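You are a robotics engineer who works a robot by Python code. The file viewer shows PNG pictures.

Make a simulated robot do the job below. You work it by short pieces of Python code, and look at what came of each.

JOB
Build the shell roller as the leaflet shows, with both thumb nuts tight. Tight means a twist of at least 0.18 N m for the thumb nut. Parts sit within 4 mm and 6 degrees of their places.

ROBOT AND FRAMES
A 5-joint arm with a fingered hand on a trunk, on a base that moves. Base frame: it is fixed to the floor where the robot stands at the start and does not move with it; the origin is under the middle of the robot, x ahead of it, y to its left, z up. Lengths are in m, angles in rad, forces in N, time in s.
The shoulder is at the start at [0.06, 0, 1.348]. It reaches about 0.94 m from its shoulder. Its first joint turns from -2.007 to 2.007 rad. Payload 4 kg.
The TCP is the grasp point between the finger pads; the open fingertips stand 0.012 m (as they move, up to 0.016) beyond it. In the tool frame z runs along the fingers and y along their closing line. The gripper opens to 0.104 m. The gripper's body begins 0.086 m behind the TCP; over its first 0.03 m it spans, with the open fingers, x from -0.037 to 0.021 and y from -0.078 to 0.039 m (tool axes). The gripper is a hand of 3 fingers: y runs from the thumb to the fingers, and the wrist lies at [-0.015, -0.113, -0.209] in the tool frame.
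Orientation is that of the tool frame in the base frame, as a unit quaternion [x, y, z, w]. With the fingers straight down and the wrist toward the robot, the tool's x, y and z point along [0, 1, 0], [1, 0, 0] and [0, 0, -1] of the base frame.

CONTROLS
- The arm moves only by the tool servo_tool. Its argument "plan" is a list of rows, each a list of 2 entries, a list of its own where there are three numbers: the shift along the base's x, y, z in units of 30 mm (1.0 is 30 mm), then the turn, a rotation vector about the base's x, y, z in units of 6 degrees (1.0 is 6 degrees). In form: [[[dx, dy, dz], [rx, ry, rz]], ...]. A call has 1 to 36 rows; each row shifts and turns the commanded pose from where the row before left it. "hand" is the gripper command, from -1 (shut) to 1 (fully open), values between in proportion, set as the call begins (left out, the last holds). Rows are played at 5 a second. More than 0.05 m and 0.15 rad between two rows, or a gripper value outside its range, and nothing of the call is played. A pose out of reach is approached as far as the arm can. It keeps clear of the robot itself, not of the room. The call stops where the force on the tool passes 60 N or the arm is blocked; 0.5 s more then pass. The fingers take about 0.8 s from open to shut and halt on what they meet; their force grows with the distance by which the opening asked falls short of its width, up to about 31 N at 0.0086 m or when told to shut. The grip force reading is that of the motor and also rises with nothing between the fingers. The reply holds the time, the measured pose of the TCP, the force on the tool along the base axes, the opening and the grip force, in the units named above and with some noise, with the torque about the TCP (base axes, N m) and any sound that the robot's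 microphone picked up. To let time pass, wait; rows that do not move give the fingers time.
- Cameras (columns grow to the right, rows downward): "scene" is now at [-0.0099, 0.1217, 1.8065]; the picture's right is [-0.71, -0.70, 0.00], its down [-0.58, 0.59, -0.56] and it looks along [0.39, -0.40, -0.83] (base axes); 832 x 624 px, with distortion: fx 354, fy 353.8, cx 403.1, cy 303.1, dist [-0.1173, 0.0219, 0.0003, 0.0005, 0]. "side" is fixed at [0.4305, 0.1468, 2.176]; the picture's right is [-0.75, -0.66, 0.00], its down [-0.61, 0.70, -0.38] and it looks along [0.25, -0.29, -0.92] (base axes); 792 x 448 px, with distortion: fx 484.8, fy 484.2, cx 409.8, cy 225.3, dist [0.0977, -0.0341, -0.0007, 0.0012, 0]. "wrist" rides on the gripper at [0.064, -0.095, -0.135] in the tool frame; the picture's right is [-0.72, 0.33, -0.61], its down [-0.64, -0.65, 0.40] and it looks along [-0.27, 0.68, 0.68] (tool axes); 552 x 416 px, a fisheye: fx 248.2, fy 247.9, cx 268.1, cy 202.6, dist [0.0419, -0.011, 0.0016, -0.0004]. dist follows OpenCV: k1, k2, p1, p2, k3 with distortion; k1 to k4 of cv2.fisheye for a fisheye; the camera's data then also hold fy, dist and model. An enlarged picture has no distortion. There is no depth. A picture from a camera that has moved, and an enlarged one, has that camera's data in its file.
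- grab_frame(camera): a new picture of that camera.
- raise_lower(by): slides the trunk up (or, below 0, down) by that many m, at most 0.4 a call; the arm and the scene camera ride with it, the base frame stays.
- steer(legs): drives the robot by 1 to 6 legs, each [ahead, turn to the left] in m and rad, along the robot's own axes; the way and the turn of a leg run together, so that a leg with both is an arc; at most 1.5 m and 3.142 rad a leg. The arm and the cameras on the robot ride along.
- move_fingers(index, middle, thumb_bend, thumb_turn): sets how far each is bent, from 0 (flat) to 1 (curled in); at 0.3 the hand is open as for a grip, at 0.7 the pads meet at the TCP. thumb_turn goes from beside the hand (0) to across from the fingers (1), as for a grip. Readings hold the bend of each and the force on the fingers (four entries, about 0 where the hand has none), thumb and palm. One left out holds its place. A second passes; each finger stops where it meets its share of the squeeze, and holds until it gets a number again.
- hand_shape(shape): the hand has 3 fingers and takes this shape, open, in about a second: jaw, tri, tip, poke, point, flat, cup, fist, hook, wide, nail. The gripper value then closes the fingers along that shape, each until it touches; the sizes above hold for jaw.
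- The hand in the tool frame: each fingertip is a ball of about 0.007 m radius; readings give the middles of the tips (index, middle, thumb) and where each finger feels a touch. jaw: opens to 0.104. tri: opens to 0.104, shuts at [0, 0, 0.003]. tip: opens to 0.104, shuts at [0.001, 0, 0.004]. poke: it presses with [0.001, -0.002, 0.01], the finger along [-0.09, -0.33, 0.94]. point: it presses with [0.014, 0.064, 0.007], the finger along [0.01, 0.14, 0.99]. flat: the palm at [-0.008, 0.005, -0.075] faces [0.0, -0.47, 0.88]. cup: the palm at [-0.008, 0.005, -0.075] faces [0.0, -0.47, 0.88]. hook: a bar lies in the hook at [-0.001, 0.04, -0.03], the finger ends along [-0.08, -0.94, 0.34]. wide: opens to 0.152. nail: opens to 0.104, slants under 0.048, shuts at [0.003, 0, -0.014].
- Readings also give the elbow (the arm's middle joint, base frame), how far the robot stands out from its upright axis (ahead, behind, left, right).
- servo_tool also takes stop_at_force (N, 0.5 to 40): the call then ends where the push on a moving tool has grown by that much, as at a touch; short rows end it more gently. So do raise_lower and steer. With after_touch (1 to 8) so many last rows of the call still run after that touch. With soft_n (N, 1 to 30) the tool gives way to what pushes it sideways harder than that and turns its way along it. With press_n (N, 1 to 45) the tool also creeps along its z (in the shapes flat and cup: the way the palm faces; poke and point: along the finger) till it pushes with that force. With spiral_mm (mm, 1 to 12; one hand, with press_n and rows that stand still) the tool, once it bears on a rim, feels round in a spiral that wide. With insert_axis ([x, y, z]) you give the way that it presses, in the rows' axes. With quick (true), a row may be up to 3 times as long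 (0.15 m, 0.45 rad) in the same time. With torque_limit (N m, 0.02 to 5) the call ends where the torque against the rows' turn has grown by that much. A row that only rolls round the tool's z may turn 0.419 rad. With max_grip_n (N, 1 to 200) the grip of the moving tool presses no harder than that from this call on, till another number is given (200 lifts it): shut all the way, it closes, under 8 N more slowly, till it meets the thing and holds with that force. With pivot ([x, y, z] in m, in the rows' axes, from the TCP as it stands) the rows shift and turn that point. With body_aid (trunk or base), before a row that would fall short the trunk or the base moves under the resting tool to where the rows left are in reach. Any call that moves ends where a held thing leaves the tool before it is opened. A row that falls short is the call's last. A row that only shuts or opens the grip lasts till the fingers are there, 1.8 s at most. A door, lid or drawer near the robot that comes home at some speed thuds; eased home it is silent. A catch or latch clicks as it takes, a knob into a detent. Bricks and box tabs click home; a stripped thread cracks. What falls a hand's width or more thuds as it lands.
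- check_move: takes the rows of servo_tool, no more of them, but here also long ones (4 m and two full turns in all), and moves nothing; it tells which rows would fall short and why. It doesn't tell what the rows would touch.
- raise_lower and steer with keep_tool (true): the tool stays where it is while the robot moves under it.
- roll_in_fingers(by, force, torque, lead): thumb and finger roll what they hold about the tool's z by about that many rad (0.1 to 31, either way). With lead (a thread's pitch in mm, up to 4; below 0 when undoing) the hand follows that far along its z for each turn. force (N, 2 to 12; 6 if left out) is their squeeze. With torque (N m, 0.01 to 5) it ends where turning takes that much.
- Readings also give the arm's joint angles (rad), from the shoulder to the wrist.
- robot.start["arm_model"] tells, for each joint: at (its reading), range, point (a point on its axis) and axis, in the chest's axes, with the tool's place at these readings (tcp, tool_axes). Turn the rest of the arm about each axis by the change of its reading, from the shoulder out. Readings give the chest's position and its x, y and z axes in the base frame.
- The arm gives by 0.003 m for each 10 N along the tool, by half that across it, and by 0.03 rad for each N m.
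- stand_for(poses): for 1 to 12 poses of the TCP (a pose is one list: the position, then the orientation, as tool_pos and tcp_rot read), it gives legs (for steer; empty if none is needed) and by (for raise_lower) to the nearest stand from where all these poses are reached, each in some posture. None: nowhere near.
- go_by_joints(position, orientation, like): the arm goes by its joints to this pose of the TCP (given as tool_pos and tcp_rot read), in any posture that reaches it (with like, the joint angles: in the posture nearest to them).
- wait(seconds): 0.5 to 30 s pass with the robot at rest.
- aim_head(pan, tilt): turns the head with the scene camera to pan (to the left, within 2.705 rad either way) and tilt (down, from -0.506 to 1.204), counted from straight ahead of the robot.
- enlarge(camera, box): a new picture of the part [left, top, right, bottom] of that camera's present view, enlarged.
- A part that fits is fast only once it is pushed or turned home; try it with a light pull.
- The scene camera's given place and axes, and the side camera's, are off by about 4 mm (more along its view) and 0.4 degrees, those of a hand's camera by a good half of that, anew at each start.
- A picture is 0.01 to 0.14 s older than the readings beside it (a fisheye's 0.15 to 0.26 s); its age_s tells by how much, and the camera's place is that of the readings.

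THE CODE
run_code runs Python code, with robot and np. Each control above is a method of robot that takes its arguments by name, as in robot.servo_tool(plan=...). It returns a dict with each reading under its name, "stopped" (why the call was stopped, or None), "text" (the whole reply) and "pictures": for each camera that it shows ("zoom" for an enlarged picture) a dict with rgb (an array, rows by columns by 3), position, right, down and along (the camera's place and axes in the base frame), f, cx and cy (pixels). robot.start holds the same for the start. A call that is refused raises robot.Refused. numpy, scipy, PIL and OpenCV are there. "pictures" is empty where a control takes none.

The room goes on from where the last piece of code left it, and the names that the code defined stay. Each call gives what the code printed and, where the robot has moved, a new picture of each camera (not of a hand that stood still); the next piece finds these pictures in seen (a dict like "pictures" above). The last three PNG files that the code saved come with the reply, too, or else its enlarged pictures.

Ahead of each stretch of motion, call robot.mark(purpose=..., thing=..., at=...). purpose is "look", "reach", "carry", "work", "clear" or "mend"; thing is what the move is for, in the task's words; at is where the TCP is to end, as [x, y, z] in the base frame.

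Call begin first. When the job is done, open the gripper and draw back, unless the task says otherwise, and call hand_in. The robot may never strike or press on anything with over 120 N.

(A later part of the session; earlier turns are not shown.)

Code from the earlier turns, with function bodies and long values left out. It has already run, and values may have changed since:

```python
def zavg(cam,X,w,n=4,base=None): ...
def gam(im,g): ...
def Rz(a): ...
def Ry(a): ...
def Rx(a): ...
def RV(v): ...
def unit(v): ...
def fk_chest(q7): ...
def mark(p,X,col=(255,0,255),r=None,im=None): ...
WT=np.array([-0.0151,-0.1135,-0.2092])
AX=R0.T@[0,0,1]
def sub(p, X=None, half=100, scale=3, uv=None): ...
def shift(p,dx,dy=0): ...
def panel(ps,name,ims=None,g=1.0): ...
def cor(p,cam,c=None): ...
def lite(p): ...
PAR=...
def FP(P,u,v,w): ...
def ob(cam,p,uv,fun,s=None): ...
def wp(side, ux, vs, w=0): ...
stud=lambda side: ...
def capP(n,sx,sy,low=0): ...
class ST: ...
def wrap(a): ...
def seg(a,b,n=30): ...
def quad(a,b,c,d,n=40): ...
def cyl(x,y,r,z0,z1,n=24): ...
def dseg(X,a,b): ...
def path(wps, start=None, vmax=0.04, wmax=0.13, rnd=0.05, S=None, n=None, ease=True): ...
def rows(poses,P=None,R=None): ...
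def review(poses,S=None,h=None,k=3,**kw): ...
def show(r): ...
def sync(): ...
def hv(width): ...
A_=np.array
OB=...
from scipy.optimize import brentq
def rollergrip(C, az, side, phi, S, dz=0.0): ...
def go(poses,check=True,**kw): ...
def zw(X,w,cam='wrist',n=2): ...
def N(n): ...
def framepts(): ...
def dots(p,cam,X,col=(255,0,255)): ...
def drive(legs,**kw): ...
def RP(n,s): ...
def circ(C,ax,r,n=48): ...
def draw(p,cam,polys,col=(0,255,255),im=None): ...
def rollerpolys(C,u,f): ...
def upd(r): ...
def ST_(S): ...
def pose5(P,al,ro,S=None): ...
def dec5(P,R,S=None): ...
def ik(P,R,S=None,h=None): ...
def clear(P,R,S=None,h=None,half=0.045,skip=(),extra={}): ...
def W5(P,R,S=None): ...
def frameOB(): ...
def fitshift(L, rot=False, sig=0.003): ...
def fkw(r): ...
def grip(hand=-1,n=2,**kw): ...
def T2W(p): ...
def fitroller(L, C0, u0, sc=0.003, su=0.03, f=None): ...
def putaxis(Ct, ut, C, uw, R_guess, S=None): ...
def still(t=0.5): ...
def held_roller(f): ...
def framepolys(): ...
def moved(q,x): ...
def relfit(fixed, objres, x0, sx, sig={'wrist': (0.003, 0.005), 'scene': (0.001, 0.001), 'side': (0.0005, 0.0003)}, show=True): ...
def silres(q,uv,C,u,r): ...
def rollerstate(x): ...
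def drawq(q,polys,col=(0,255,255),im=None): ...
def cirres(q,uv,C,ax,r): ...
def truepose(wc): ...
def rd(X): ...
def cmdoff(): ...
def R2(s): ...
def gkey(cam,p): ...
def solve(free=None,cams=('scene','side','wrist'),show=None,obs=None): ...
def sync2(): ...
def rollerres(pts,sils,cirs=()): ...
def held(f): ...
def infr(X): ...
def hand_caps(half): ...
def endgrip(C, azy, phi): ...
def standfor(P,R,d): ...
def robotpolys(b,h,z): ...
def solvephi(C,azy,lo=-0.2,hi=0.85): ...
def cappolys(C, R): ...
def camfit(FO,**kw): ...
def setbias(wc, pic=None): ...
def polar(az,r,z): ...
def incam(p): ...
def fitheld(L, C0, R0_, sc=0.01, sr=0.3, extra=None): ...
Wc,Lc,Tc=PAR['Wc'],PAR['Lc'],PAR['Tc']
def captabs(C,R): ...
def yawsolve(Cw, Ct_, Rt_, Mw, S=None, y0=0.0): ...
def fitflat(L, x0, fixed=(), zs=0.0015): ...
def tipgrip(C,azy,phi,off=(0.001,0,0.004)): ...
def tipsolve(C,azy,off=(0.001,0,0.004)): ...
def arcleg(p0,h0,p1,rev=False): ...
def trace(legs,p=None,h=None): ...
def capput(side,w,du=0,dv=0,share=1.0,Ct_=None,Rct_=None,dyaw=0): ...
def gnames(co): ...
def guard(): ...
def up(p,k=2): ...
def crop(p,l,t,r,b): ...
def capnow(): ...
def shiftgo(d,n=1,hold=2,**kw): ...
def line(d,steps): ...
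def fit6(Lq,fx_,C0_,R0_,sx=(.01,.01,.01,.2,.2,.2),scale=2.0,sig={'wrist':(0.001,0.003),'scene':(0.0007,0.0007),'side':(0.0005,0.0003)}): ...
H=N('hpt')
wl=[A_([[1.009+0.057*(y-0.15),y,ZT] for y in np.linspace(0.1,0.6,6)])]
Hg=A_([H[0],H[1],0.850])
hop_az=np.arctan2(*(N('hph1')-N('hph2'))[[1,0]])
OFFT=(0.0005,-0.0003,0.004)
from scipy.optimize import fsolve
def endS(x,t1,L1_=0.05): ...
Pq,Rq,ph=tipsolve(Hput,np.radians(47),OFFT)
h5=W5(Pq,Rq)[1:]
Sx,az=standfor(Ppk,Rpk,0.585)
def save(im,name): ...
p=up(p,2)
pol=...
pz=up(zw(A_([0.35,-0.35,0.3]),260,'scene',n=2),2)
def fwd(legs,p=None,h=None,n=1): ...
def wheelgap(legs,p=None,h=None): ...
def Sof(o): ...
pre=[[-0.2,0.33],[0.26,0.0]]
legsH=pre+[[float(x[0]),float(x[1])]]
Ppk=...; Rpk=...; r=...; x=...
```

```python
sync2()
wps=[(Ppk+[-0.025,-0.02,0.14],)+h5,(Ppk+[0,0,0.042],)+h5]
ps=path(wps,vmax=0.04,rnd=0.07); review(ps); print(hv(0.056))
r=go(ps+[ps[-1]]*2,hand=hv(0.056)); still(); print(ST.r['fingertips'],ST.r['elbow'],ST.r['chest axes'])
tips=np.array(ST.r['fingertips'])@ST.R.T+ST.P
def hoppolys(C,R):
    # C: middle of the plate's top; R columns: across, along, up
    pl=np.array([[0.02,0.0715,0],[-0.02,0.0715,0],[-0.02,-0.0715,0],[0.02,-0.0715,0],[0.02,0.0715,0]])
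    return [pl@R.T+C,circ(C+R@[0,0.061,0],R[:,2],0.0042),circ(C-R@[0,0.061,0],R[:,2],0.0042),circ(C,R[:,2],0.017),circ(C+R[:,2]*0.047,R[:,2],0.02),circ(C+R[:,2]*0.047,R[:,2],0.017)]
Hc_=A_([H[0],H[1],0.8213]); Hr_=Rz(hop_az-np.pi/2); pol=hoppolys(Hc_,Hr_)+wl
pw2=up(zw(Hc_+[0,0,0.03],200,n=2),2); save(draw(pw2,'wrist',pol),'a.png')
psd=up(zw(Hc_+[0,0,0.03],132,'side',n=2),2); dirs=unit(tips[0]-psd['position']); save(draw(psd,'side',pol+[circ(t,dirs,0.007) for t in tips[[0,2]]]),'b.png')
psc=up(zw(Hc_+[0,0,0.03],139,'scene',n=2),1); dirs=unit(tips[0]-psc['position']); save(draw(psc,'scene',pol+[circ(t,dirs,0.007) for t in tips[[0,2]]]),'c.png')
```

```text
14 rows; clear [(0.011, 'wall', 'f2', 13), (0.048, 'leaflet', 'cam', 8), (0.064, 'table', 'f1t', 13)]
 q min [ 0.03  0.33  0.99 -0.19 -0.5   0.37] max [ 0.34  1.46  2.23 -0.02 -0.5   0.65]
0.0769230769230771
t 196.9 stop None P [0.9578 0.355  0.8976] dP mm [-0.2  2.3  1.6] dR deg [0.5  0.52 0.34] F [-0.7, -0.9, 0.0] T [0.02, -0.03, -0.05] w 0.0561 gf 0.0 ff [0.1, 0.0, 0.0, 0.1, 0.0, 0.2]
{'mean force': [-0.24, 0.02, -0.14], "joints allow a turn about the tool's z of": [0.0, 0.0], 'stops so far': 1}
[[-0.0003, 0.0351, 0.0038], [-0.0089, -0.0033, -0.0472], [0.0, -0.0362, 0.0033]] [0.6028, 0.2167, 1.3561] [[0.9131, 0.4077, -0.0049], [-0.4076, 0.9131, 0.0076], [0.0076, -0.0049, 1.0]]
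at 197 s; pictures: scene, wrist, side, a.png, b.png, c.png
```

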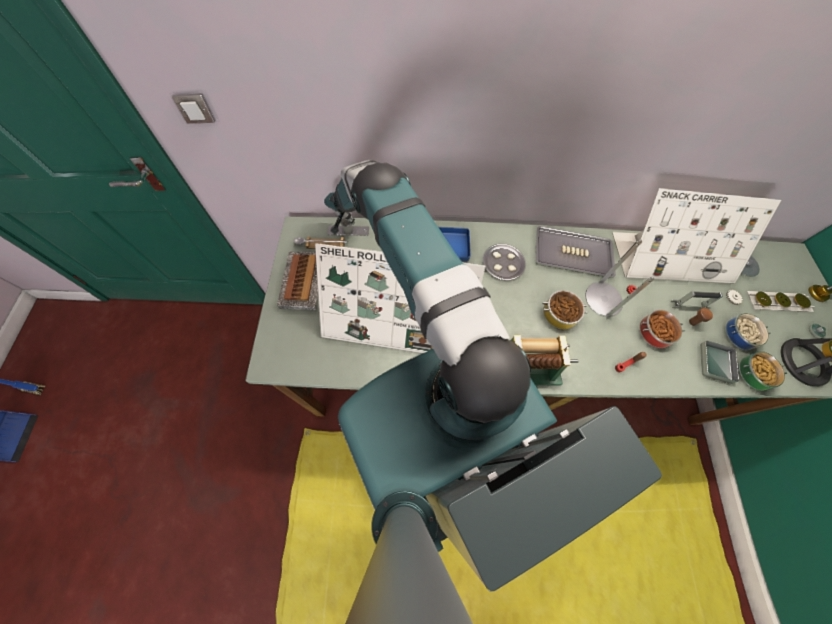

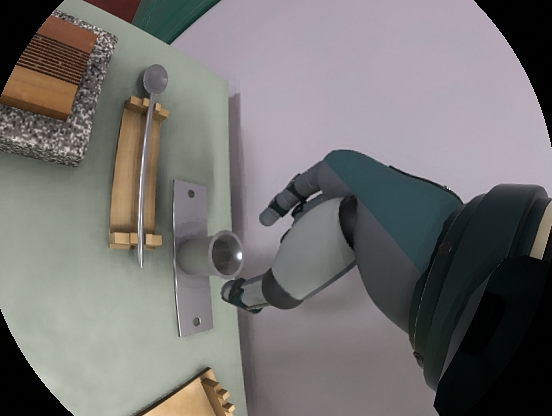

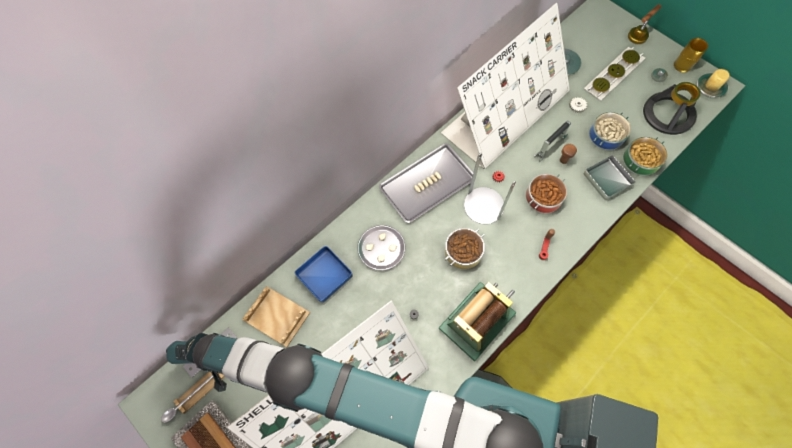

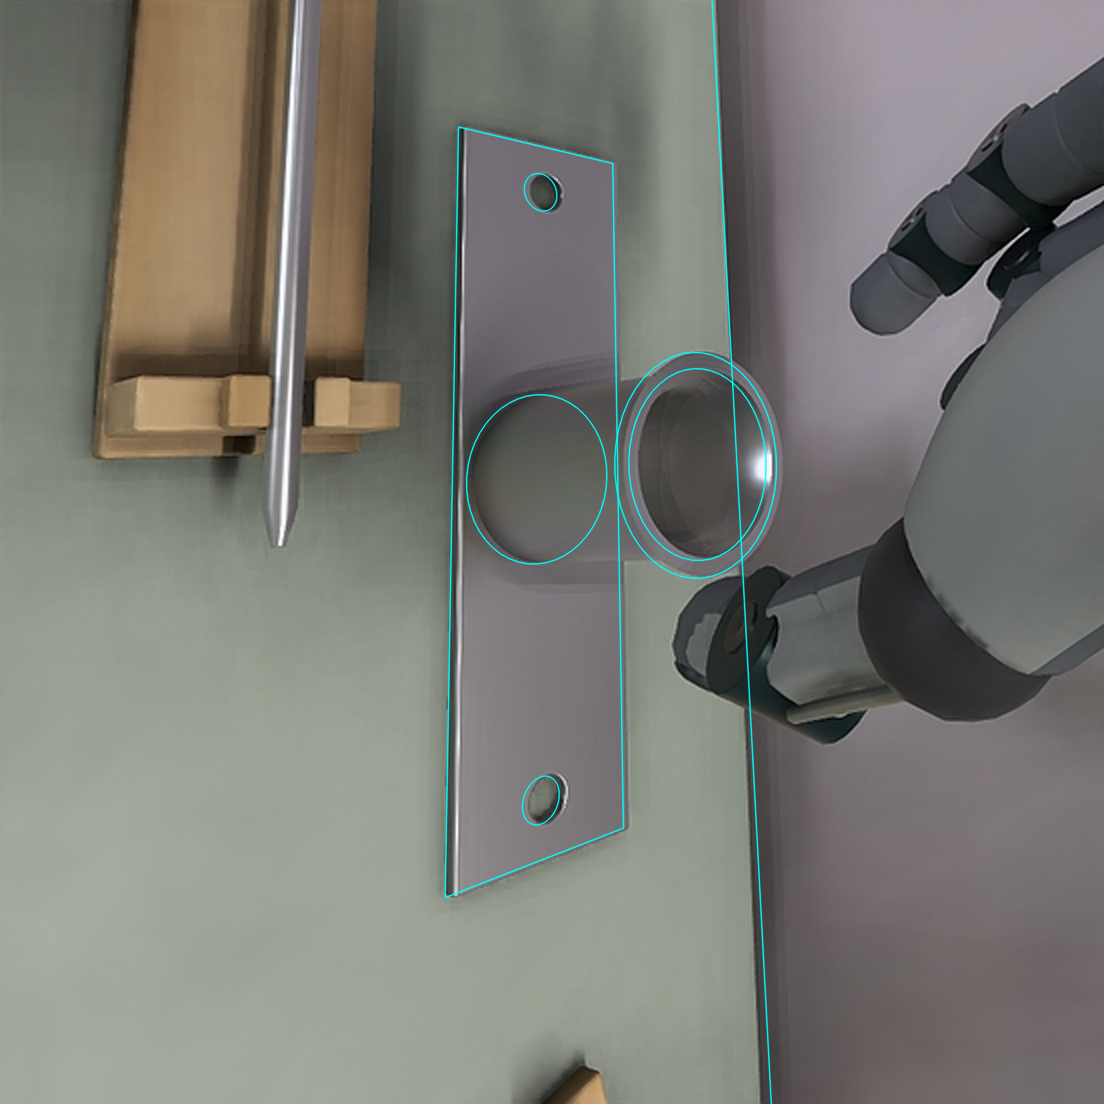

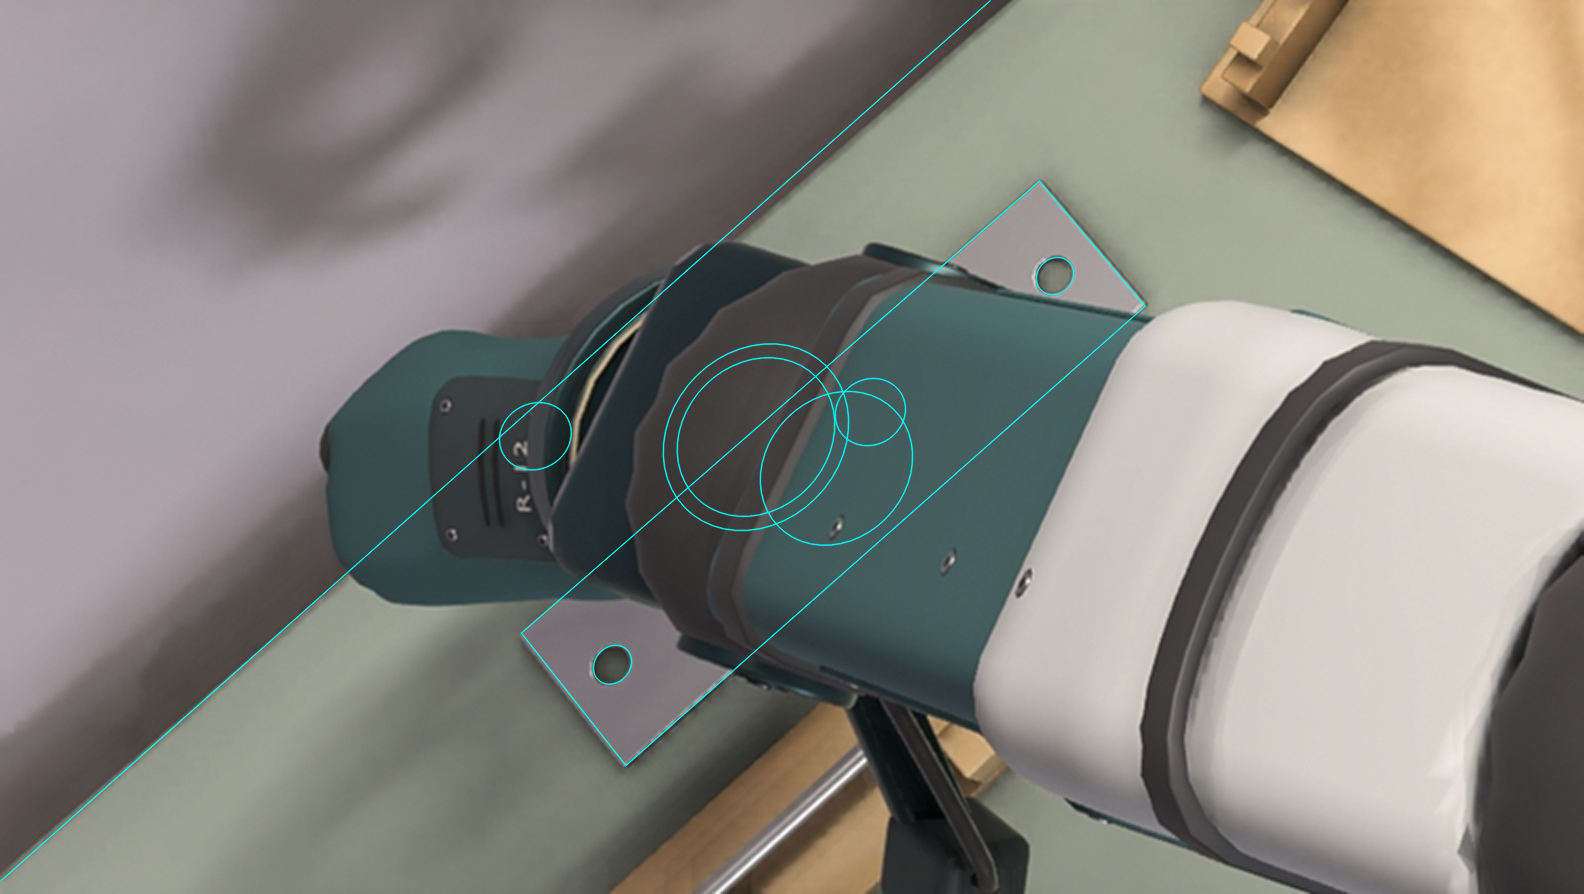

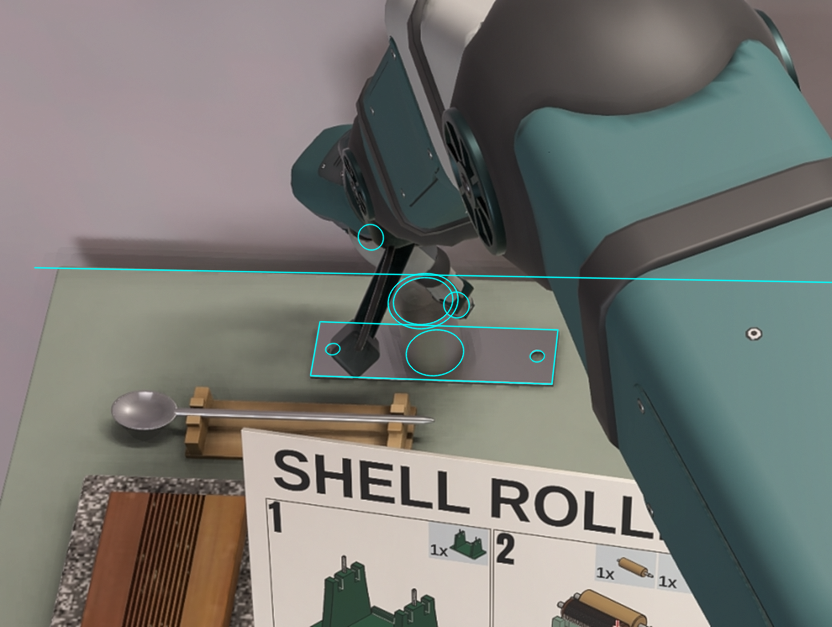

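```python
FO=[('wrist',pw2,(546,192),Hc_+Hr_@[0,0.061,0]),('wrist',pw2,(546,799),Hc_+Hr_@[0,-0.061,0]),('wrist',pw2,(616,162),Hc_+Hr_@[0.02,0.0715,0]),('wrist',pw2,(628,828),Hc_+Hr_@[0.02,-0.0715,0]),
('wrist',pw2,(454,896),Hc_+Hr_@[-0.02,-0.0715,0]),('wrist',pw2,(464,127),Hc_+Hr_@[-0.02,0.0715,0])]
fixed=[(c,p,uv,X) for c,p,uv,X in FO]
def f(x,Q): return np.array([cirres(Q('wrist',pw2),uv,Hc_+[0,0,0.047],[0,0,1],0.017+x[0]) for uv in [(637,465),(772,465),(703,368),(706,560)]])
x,wc,Q=relfit(fixed,f,np.zeros(1),np.array([0.001]),sig={'wrist':(0.002,0.003),'scene':(0.001,0.001),'side':(0.0005,0.0003)})
Pt,Rt=setbias(wc,pw2)
tp=np.array(ST.r['fingertips'])[[0,2]]@Rt.T+Pt; print(tp, Rt.T@(A_([Hc_[0],Hc_[1],tp[:,2].mean()])-Pt))
```

```text
fixed res [-0. -0.  1.  0.  1.  1.  1. -1. -2.  0. -0. -0.]
obj res [-1.  0.  0.  0.]
x [-0.] sd [0.2]
wrist cam [-1.   0.2 -0.9  0.1 -0.5 -0.5] scene [0. 0. 0. 0. 0. 0.]
true-reading mm [ 0.8 -1.4  0.1]
[[0.9846 0.3772 0.894 ]
 [0.9339 0.3271 0.8945]] [ 0.0003 -0.0014  0.0034]
at 197 s; pictures: none, as the robot has not moved
```

```python
d=A_([-0.0006,-0.0008,-0.0436]); ps=line(None,[d*0.2,d*0.3,d*0.3,d*0.15,d*0.05,d*0,d*0]); review(ps)
r=go(ps); still()
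pw2=up(zw(Hc_+[0,0,0.03],260,n=2),2); save(draw(pw2,'wrist',pol),'a.png'); save(pw2['rgb'],'b.png'); print(ST.P,ST.r['wrist_force'],ST.r['chest axes'])
```

```text
7 rows; clear [(0.011, 'wall', 'f2', 0), (0.021, 'table', 'f1t', 4), (0.04, 'leaflet', 'fore', 4)]
 q min [ 0.02  1.46  0.89 -0.04 -0.5   0.64] max [ 0.02  1.57  1.   -0.04 -0.5   0.66]
t 198.9 stop None P [0.9589 0.3524 0.8531] dP mm [1.5 0.5 0.7] dR deg [0.01 0.28 0.02] F [0.6, 0.1, 0.0] T [0.02, -0.03, 0.01] w 0.0561 gf 0.2 ff [0.1, 0.0, 0.0, 0.1, 0.0, 0.0]
{'mean force': [-0.3, 0.04, 0.32], "joints allow a turn about the tool's z of": [0.0, 0.0], 'stops so far': 1}
[0.9589 0.3525 0.8532] [0.6, 0.2, 0.4] [[0.9131, 0.4077, -0.005], [-0.4076, 0.9131, 0.0076], [0.0076, -0.0049, 1.0]]
at 199 s; pictures: scene, wrist, side, a.png, b.png
```

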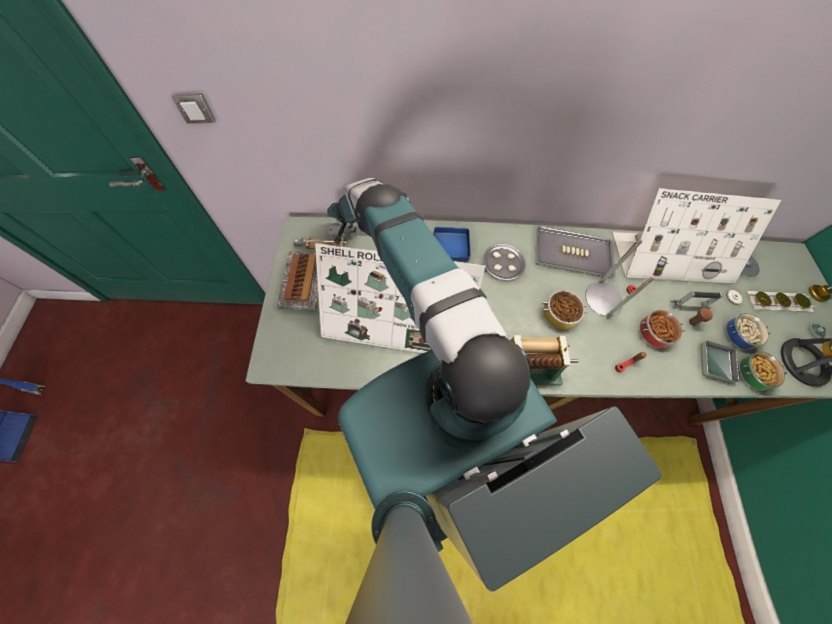

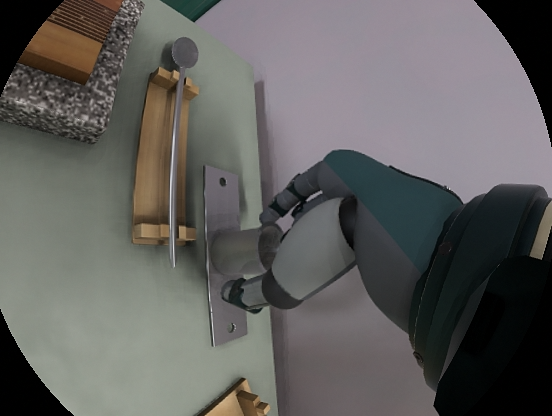

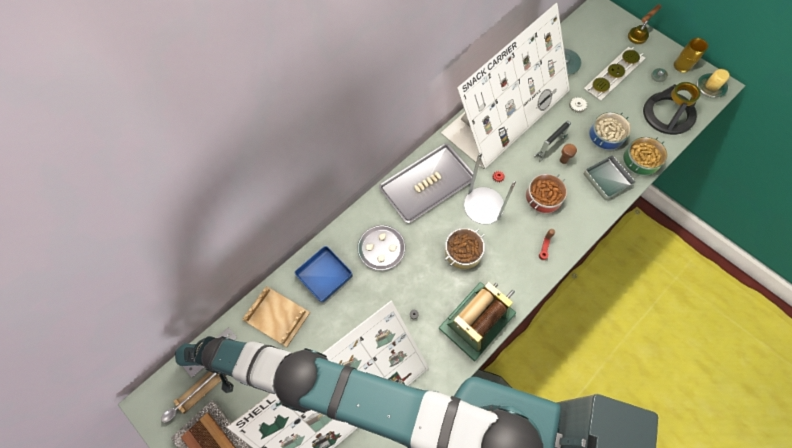

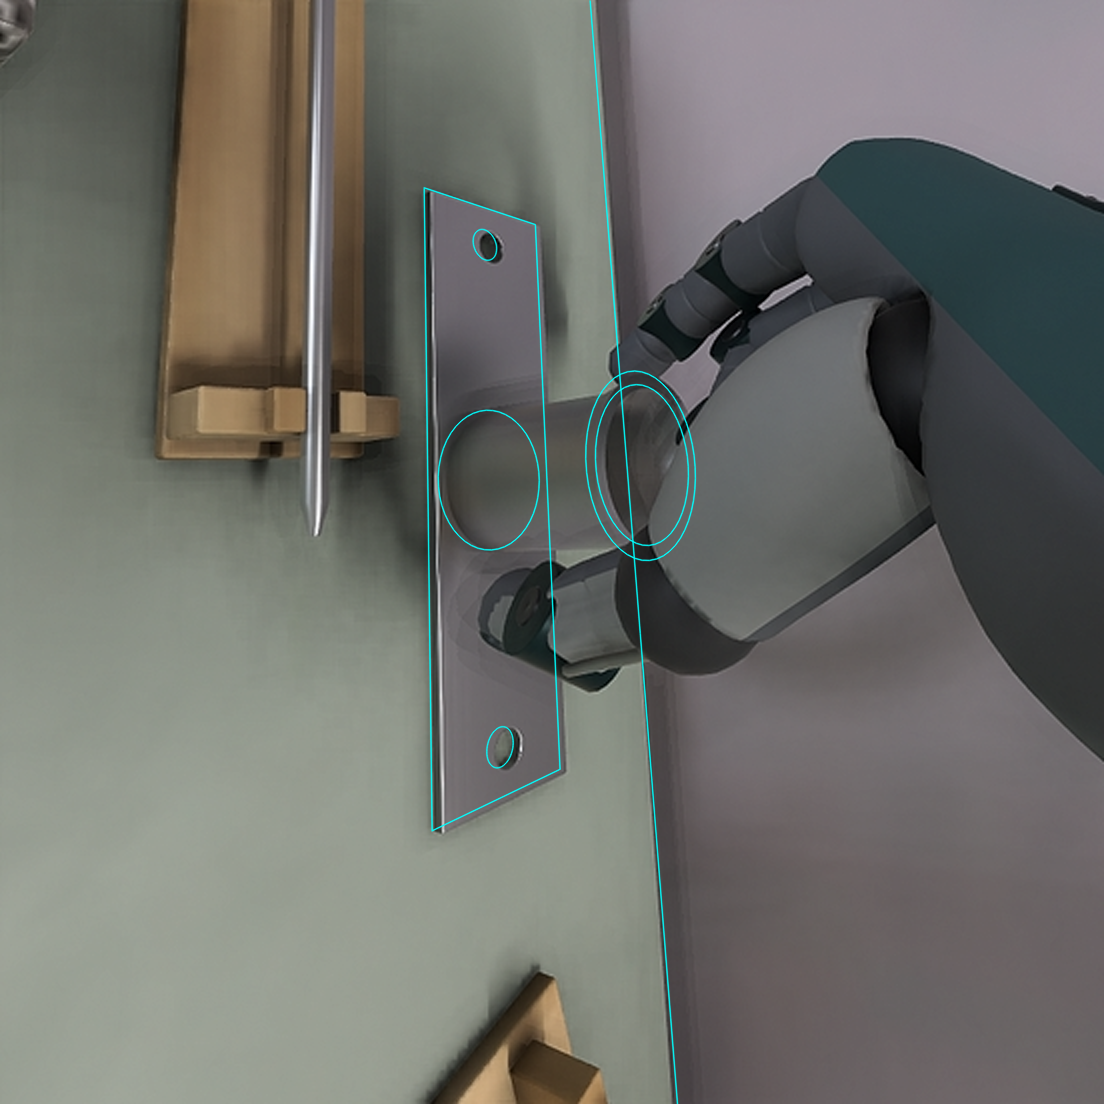

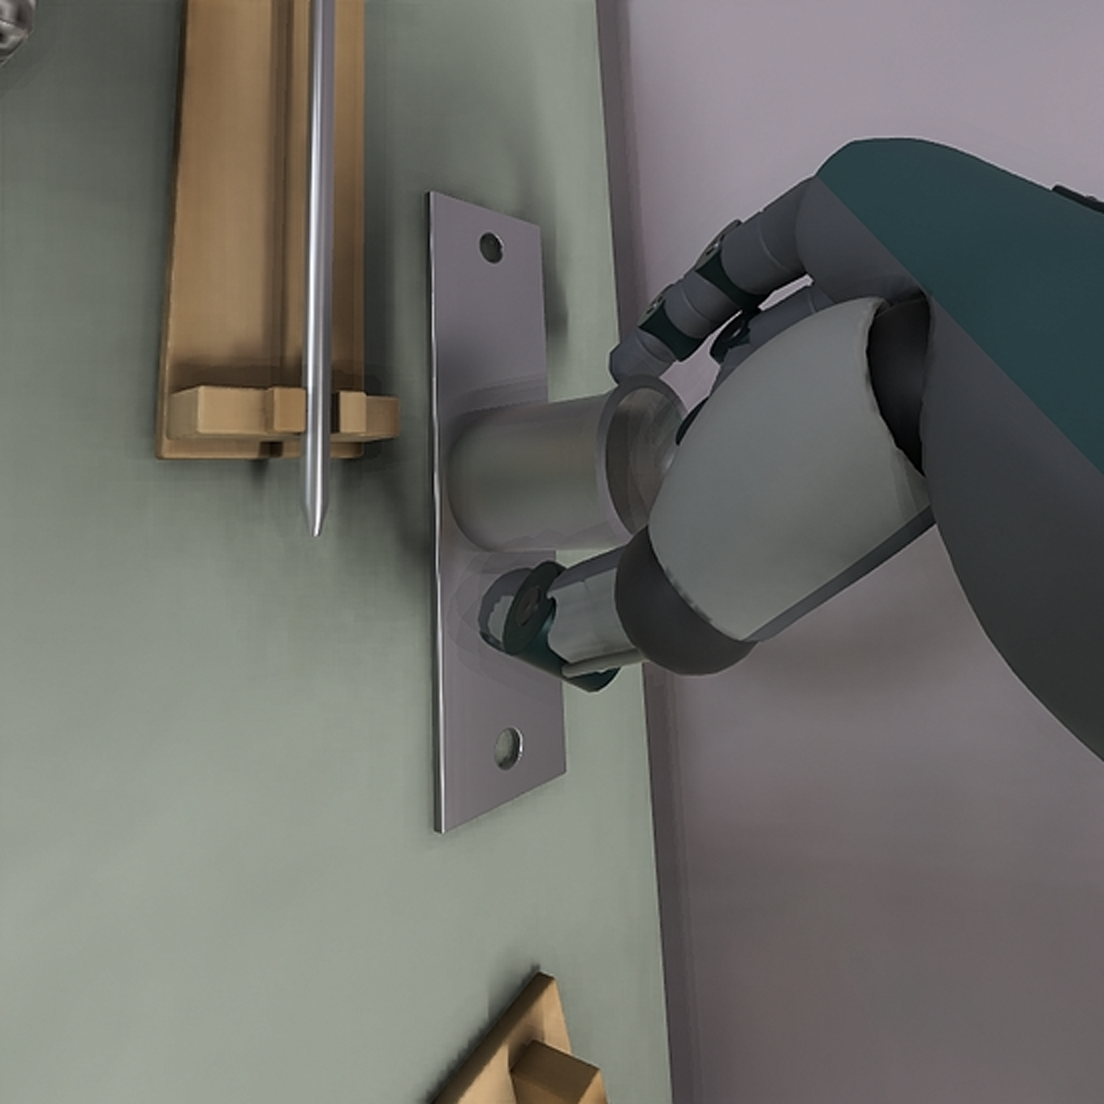

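```python
fixed=[('wrist',pw2,(491,247),Hc_+Hr_@[0,0.061,0]),('wrist',pw2,(509,749),Hc_+Hr_@[0,-0.061,0]),('wrist',pw2,(540,227),Hc_+Hr_@[0.02,0.0715,0]),('wrist',pw2,(566,771),Hc_+Hr_@[0.02,-0.0715,0]),
('wrist',pw2,(441,832),Hc_+Hr_@[-0.02,-0.0715,0]),('wrist',pw2,(431,192),Hc_+Hr_@[-0.02,0.0715,0])]
def f(x,Q): return np.array([cirres(Q('wrist',pw2),uv,Hc_+[0,0,0.047],[0,0,1],0.017+x[0]) for uv in [(605,455),(640,388),(618,515)]])
x,wc,Q=relfit(fixed,f,np.zeros(1),np.array([0.0002]),sig={'wrist':(0.002,0.003),'scene':(0.001,0.001),'side':(0.0005,0.0003)})
Pt,Rt=setbias(wc,pw2)
tp=np.array(ST.r['fingertips'])[[0,2]]@Rt.T+Pt; ax_=Rt.T@(A_([Hc_[0],Hc_[1],tp[:,2].mean()])-Pt); print(tp, ax_)
Cth=Rt.T@(Hc_-Pt); Rth=Rt.T@Hr_; print(Cth,Rth)
```

```text
fixed res [ 0.  0. -1. -0.  1.  0.  1. -0.  0.  0.  0. -1.]
obj res [-1. -0. -1.]
x [-0.1] sd [0.2]
wrist cam [-1.6  0.8 -1.   1.  -0.2 -0.2] scene [0. 0. 0. 0. 0. 0.]
true-reading mm [-1.2  0.1  0.2]
[[0.9835 0.3764 0.8499]
 [0.9329 0.3262 0.8503]] [ 0.0002 -0.      0.0035]
[ 0.0088 -0.      0.0309] [[-0.7246  0.6197 -0.3016]
 [ 0.6501  0.7599 -0.0003]
 [ 0.229  -0.1962 -0.9534]]
at 199 s; pictures: none, as the robot has not moved
```

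```python
r=grip(-1,3,max_grip_n=15); print(r['touch'])
robot.mark(purpose='carry',thing='hopper plate',at=Pq.tolist())
if r['touch'][0] is not None and r['touch'][2] is not None:
    r=go(line(None,[[0,0,0.003],[-0.001,0,0.005],[-0.002,0,0.008],[-0.002,-0.001,0.008],[-0.001,0,0.004],[0,0,0]])); still(); print(ST.r['touch'],ST.r['fingertips'],ST.r['wrist_force'],ST.r['torque'])
Cw=ST.P+ST.R@Cth; pol=hoppolys(Cw,ST.R@Rth)
pw2=up(zw(Cw+[0,0,0.02],260,n=2),2); save(draw(pw2,'wrist',pol),'a.png')
```

```text
t 201.3 stop None P [0.96   0.3534 0.854 ] dP mm [2.6 1.5 1.6] dR deg [0.01 0.28 0.02] F [0.0, -0.8, 0.2] T [0.02, 0.01, 0.01] w 0.03 gf 14.9 ff [13.3, 0.0, 0.0, 0.0, 13.4, 0.0]
{'mean force': [0.07, 0.05, -0.07], 'touch': [[0.0013, 0.0163, 0.0041], None, [-0.0002, -0.0198, 0.0029]], "joints allow a turn about the tool's z of": [0.0, 0.0], 'stops so far': 1}
tips [[0.0008, 0.0201, 0.0031], [-0.0094, -0.0026, -0.0536], [0.0, -0.0242, 0.0024]] bend [0.59, 0.97, 0.57, 1.0]
[[0.0013, 0.0163, 0.0041], None, [-0.0002, -0.0198, 0.0029]]
t 202.7 stop None P [0.9504 0.3507 0.88  ] dP mm [-1.  -0.2 -0.4] dR deg [-0.01  0.31  0.04] F [-0.1, 0.6, -1.5] T [0.01, 0.01, 0.04] w 0.0298 gf 14.9 ff [13.5, 0.1, 0.0, 0.1, 13.5, 0.1]
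{'touch': [[0.0001, 0.016, 0.0033], None, [0.0005, -0.0199, 0.0033]], "joints allow a turn about the tool's z of": [0.0, 0.0], 'stops so far': 1}
[[0.0004, 0.0157, 0.0047], None, [0.0, -0.0194, 0.0028]] [[-0.0001, 0.0205, 0.0044], [-0.0091, -0.0018, -0.0592], [0.0, -0.0242, 0.0024]] [0.7, 0.3, -2.0] [-0.02, -0.01, 0.01]
at 203 s; pictures: scene, wrist, side, a.png
```

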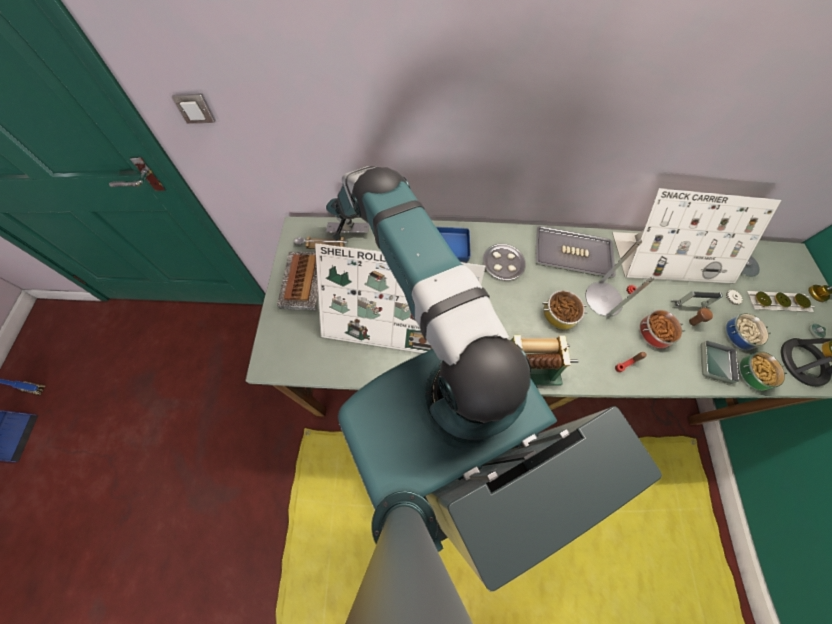

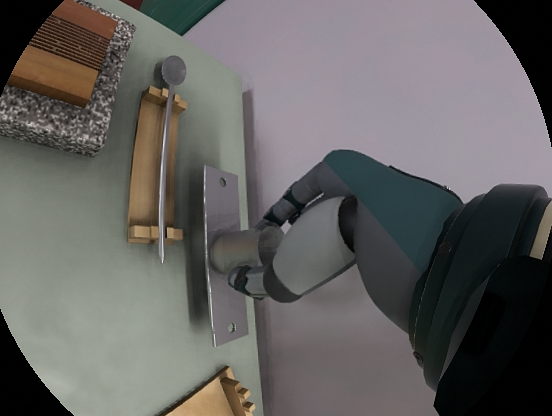

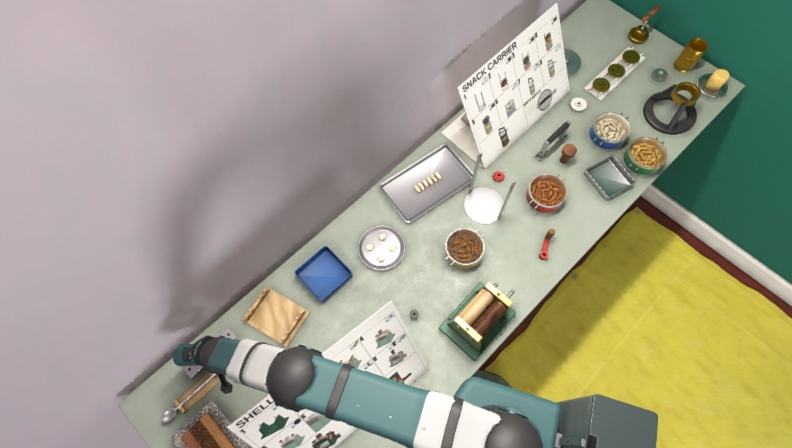

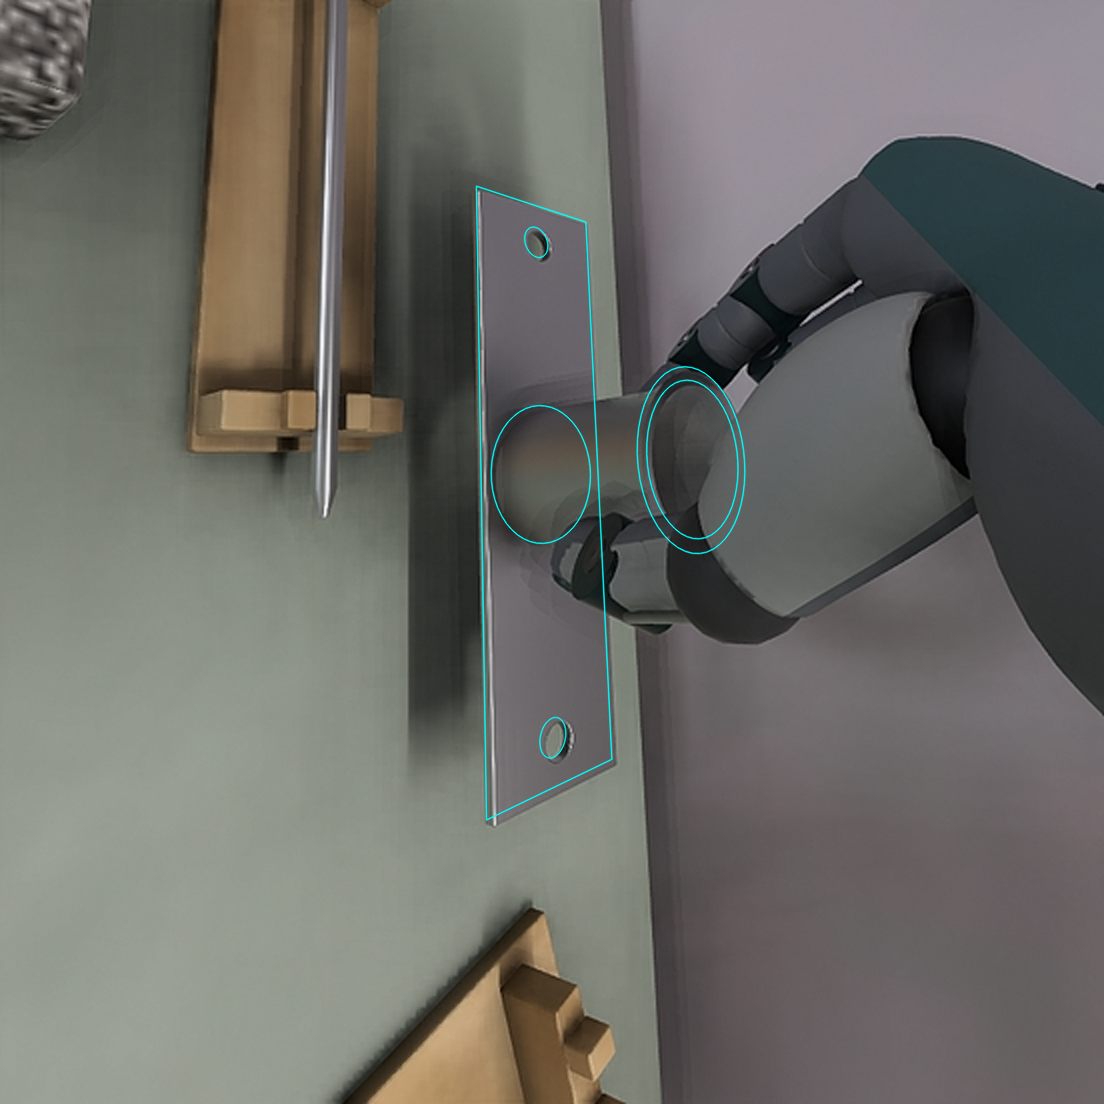

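```python
Mh=Rz(PAR['fa'])
def hopput(w,du=0,dv=0,dyaw=0,tilt=None):
    C=FP(PAR,du,dv,w)
    def mk(t,ax):
        R=RV(ax*t)@Rz(dyaw)@Mh@Rth.T; return C-R@Cth,R
    a=mk(0,np.zeros(3))[1]@AX; ax=unit(A_([a[0],a[1],0]))
    t=brentq(lambda t:dec5(*mk(t,ax))[3],-0.3,0.3); return mk(t,ax)+(t,)
Rq=Mh@Rth.T; Pq=FP(PAR,0,0,Tc+0.004)-Rq@Cth; Sq,azq=standfor(Pq,Rq,0.36); print(Pq,Sq,np.degrees(azq))
h5=W5(ST.cP,ST.cR)[1:]
l1=[-0.43,1.235]; o=fwd([l1])[-1]; print(o,wheelgap([l1,[-0.17,0]]))
azt=np.degrees(azq-o[2]+ST.h)+1; print(azt)
wps=[(ST.cP+[-0.03,-0.02,0.14],)+h5,(A_([0.84,0.08,1.15]),)+h5,(polar(azt,0.47,1.165),)+h5]
ps=path(wps,vmax=0.045,rnd=0.12); review(ps); print(robot.check_move(plan=rows(ps))['text'])
print(min(np.linalg.norm(OB['leaflet']-(p[0]-[0,0,0.03]),axis=1).min() for p in ps))
```

```text
[ 0.4633 -0.1813  0.9779] [ 0.0259 -0.387 ] 25.548392001417703
[ 0.0385 -0.2954  1.6548] (array([0.024, 0.018]), array([0.024, 0.018]))
-44.211895697238965
21 rows; clear [(0.02, 'wall', 'f2', 0), (0.048, 'leaflet', 'cam', 3), (0.063, 'table', 'f1t', 0)]
 q min [ 0.02  0.29  1.09 -0.22 -0.5   0.34] max [ 1.18  1.41  2.35 -0.08 -0.5   0.63]
every row is in reach
fingertips at the last pose, as now bent (base frame): [[0.654, -0.26, 1.161], [0.637, -0.241, 1.224], [0.612, -0.243, 1.162]]
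0.12938603582634442
at 203 s; pictures: scene, wrist, side
```

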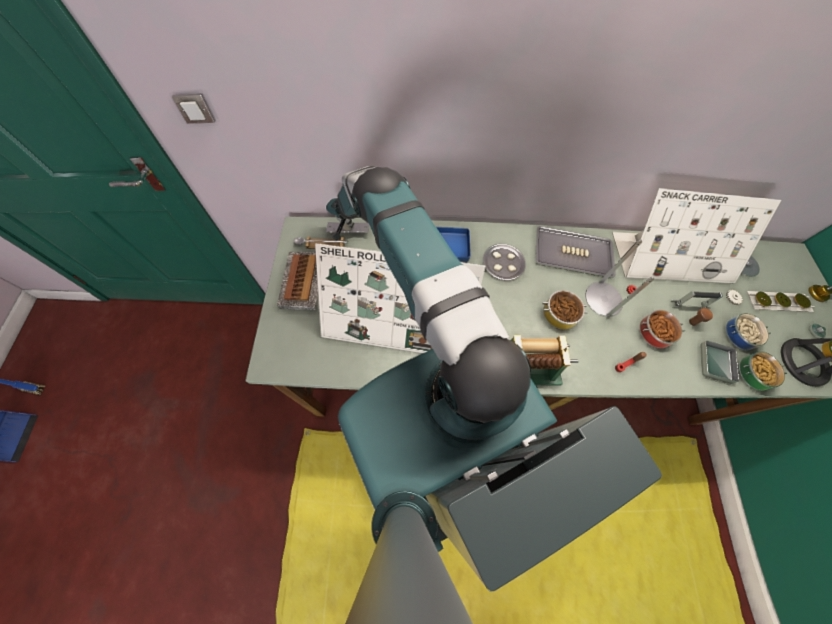

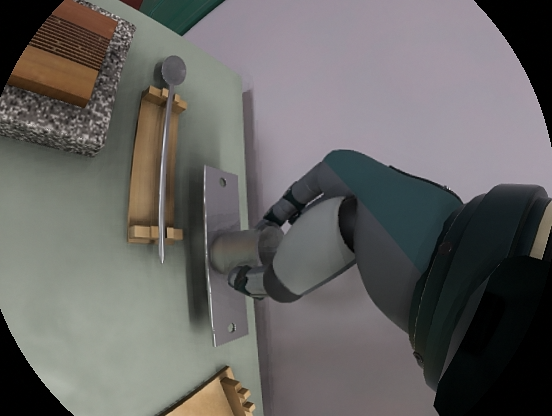

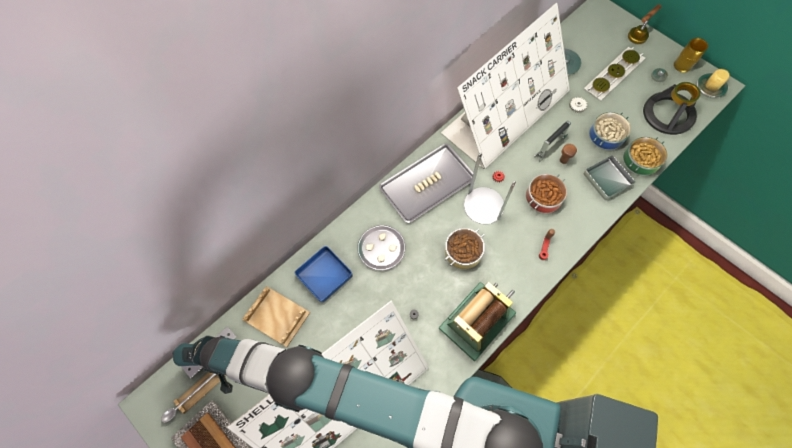

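```python
l1=[-0.43,1.16]; o=fwd([l1])[-1]; print(o,wheelgap([l1,[-0.17,0]]))
azt=np.degrees(azq-o[2]+ST.h)+1
wps[-1]=(polar(azt,0.48,1.165),)+h5; ps=path(wps,vmax=0.042,rnd=0.12); review(ps)
r=go(ps); print(r['touch'])
if not r['stopped'] and r['touch'][0] is not None:
    r=drive([l1]); print(r['touch'])
    if not r['stopped']:
        def azerr(s):
            S_=Sof(fwd([[s,0]])[-1]); d=(Pq+Rq@WT)[:2]-S_; return np.arctan2(d[1],d[0])-azq
        s=brentq(azerr,-0.4,0.1); print(s,wheelgap([[s,0]]))
        Cw=ST.P+ST.R@Cth; pol=hoppolys(Cw,ST.R@Rth); still()
        pw2=up(zw(Cw+[0,0,0.02],260,n=2),2); save(draw(pw2,'wrist',hoppolys(ST.P+ST.R@Cth,ST.R@Rth)),'a.png')
```

```text
[ 0.0239 -0.2901  1.5798] (array([0.042, 0.041]), array([0.042, 0.041]))
22 rows; clear [(0.02, 'wall', 'f2', 0), (0.047, 'leaflet', 'cam', 3), (0.062, 'table', 'f1t', 0)]
 q min [ 0.02  0.31  1.09 -0.2  -0.5   0.35] max [ 1.11  1.42  2.31 -0.08 -0.5   0.63]
t 208.8 stop None P [ 0.6687 -0.2303  1.1682] dP mm [2.3 1.4 3.2] dR deg [ 0.34  0.01 -0.13] F [0.6, -1.2, -1.4] T [0.01, 0.01, -0.01] w 0.0299 gf 14.8 ff [13.8, 0.1, 0.0, 0.1, 13.8, 0.0]
{'touch': [[-0.0005, 0.0171, 0.0042], None, [0.0001, -0.0187, 0.0032]], "joints allow a turn about the tool's z of": [0.0, 0.0], 'stops so far': 1}
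[[-0.0005, 0.0171, 0.0042], None, [0.0001, -0.0187, 0.0032]]
t 212.7 stop None P [ 0.4527 -0.0039  1.17  ] dP mm [0. 0. 0.] dR deg [0. 0. 0.] F [1.2, 0.9, -1.8] T [0.03, 0.0, 0.02] w 0.0299 gf 14.9 ff [13.3, 0.0, 0.0, 0.0, 13.2, 0.1]
{'touch': [[0.0, 0.017, 0.0042], None, [-0.0002, -0.0184, 0.0027]], 'stops so far': 1, 'cut short': 'leg 1'}
base [ 0.0143 -0.2785  1.568 ] chest [ 0.0123 -0.2812  1.3495] head 89.74 deg S [ 0.0126 -0.2212  1.3476] q [ 1.103  0.346  0.     2.248  0.    -0.155 -0.499]
[[0.0, 0.017, 0.0042], None, [-0.0002, -0.0184, 0.0027]]
-0.17254233548731296 (array([0.054]), array([0.054]))
at 213 s; pictures: scene, wrist, side, a.png
```

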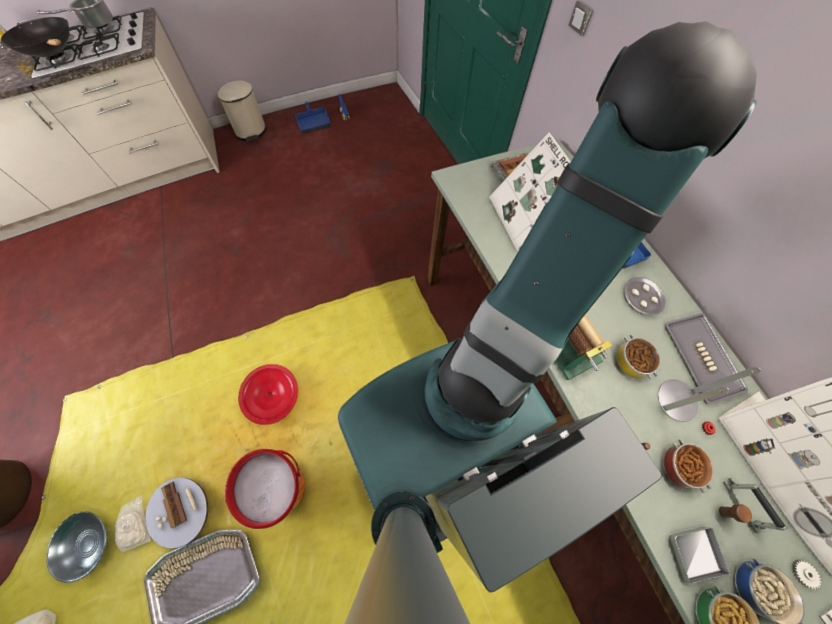

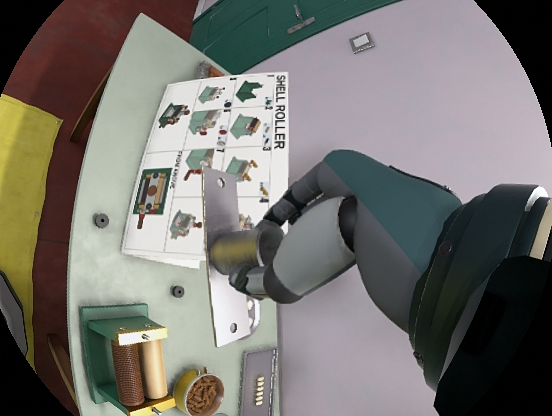

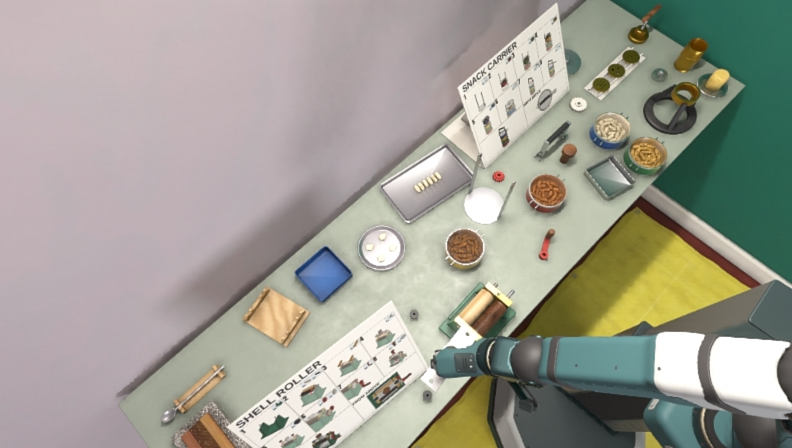

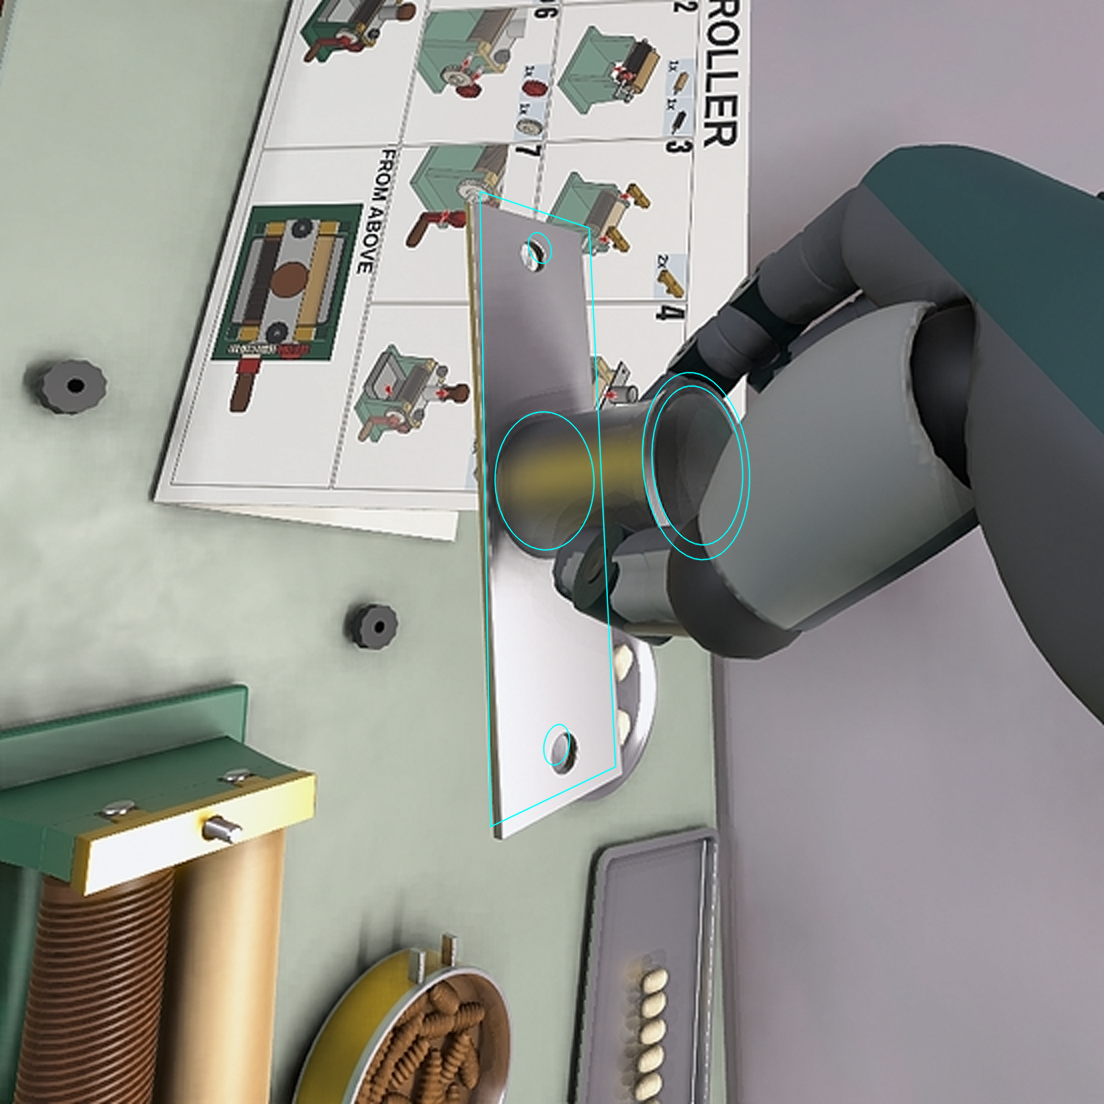

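```python
Cw=ST.P+ST.R@Cth; pol=hoppolys(Cw,ST.R@Rth)
psd=up(zw(Cw,132,'side',n=3),2); save(draw(psd,'side',pol),'a.png')
pw2=up(zw(Cw,220,n=3),2); save(pw2['rgb'],'b.png')
```

```text
at 213 s; pictures: a.png, b.png
```

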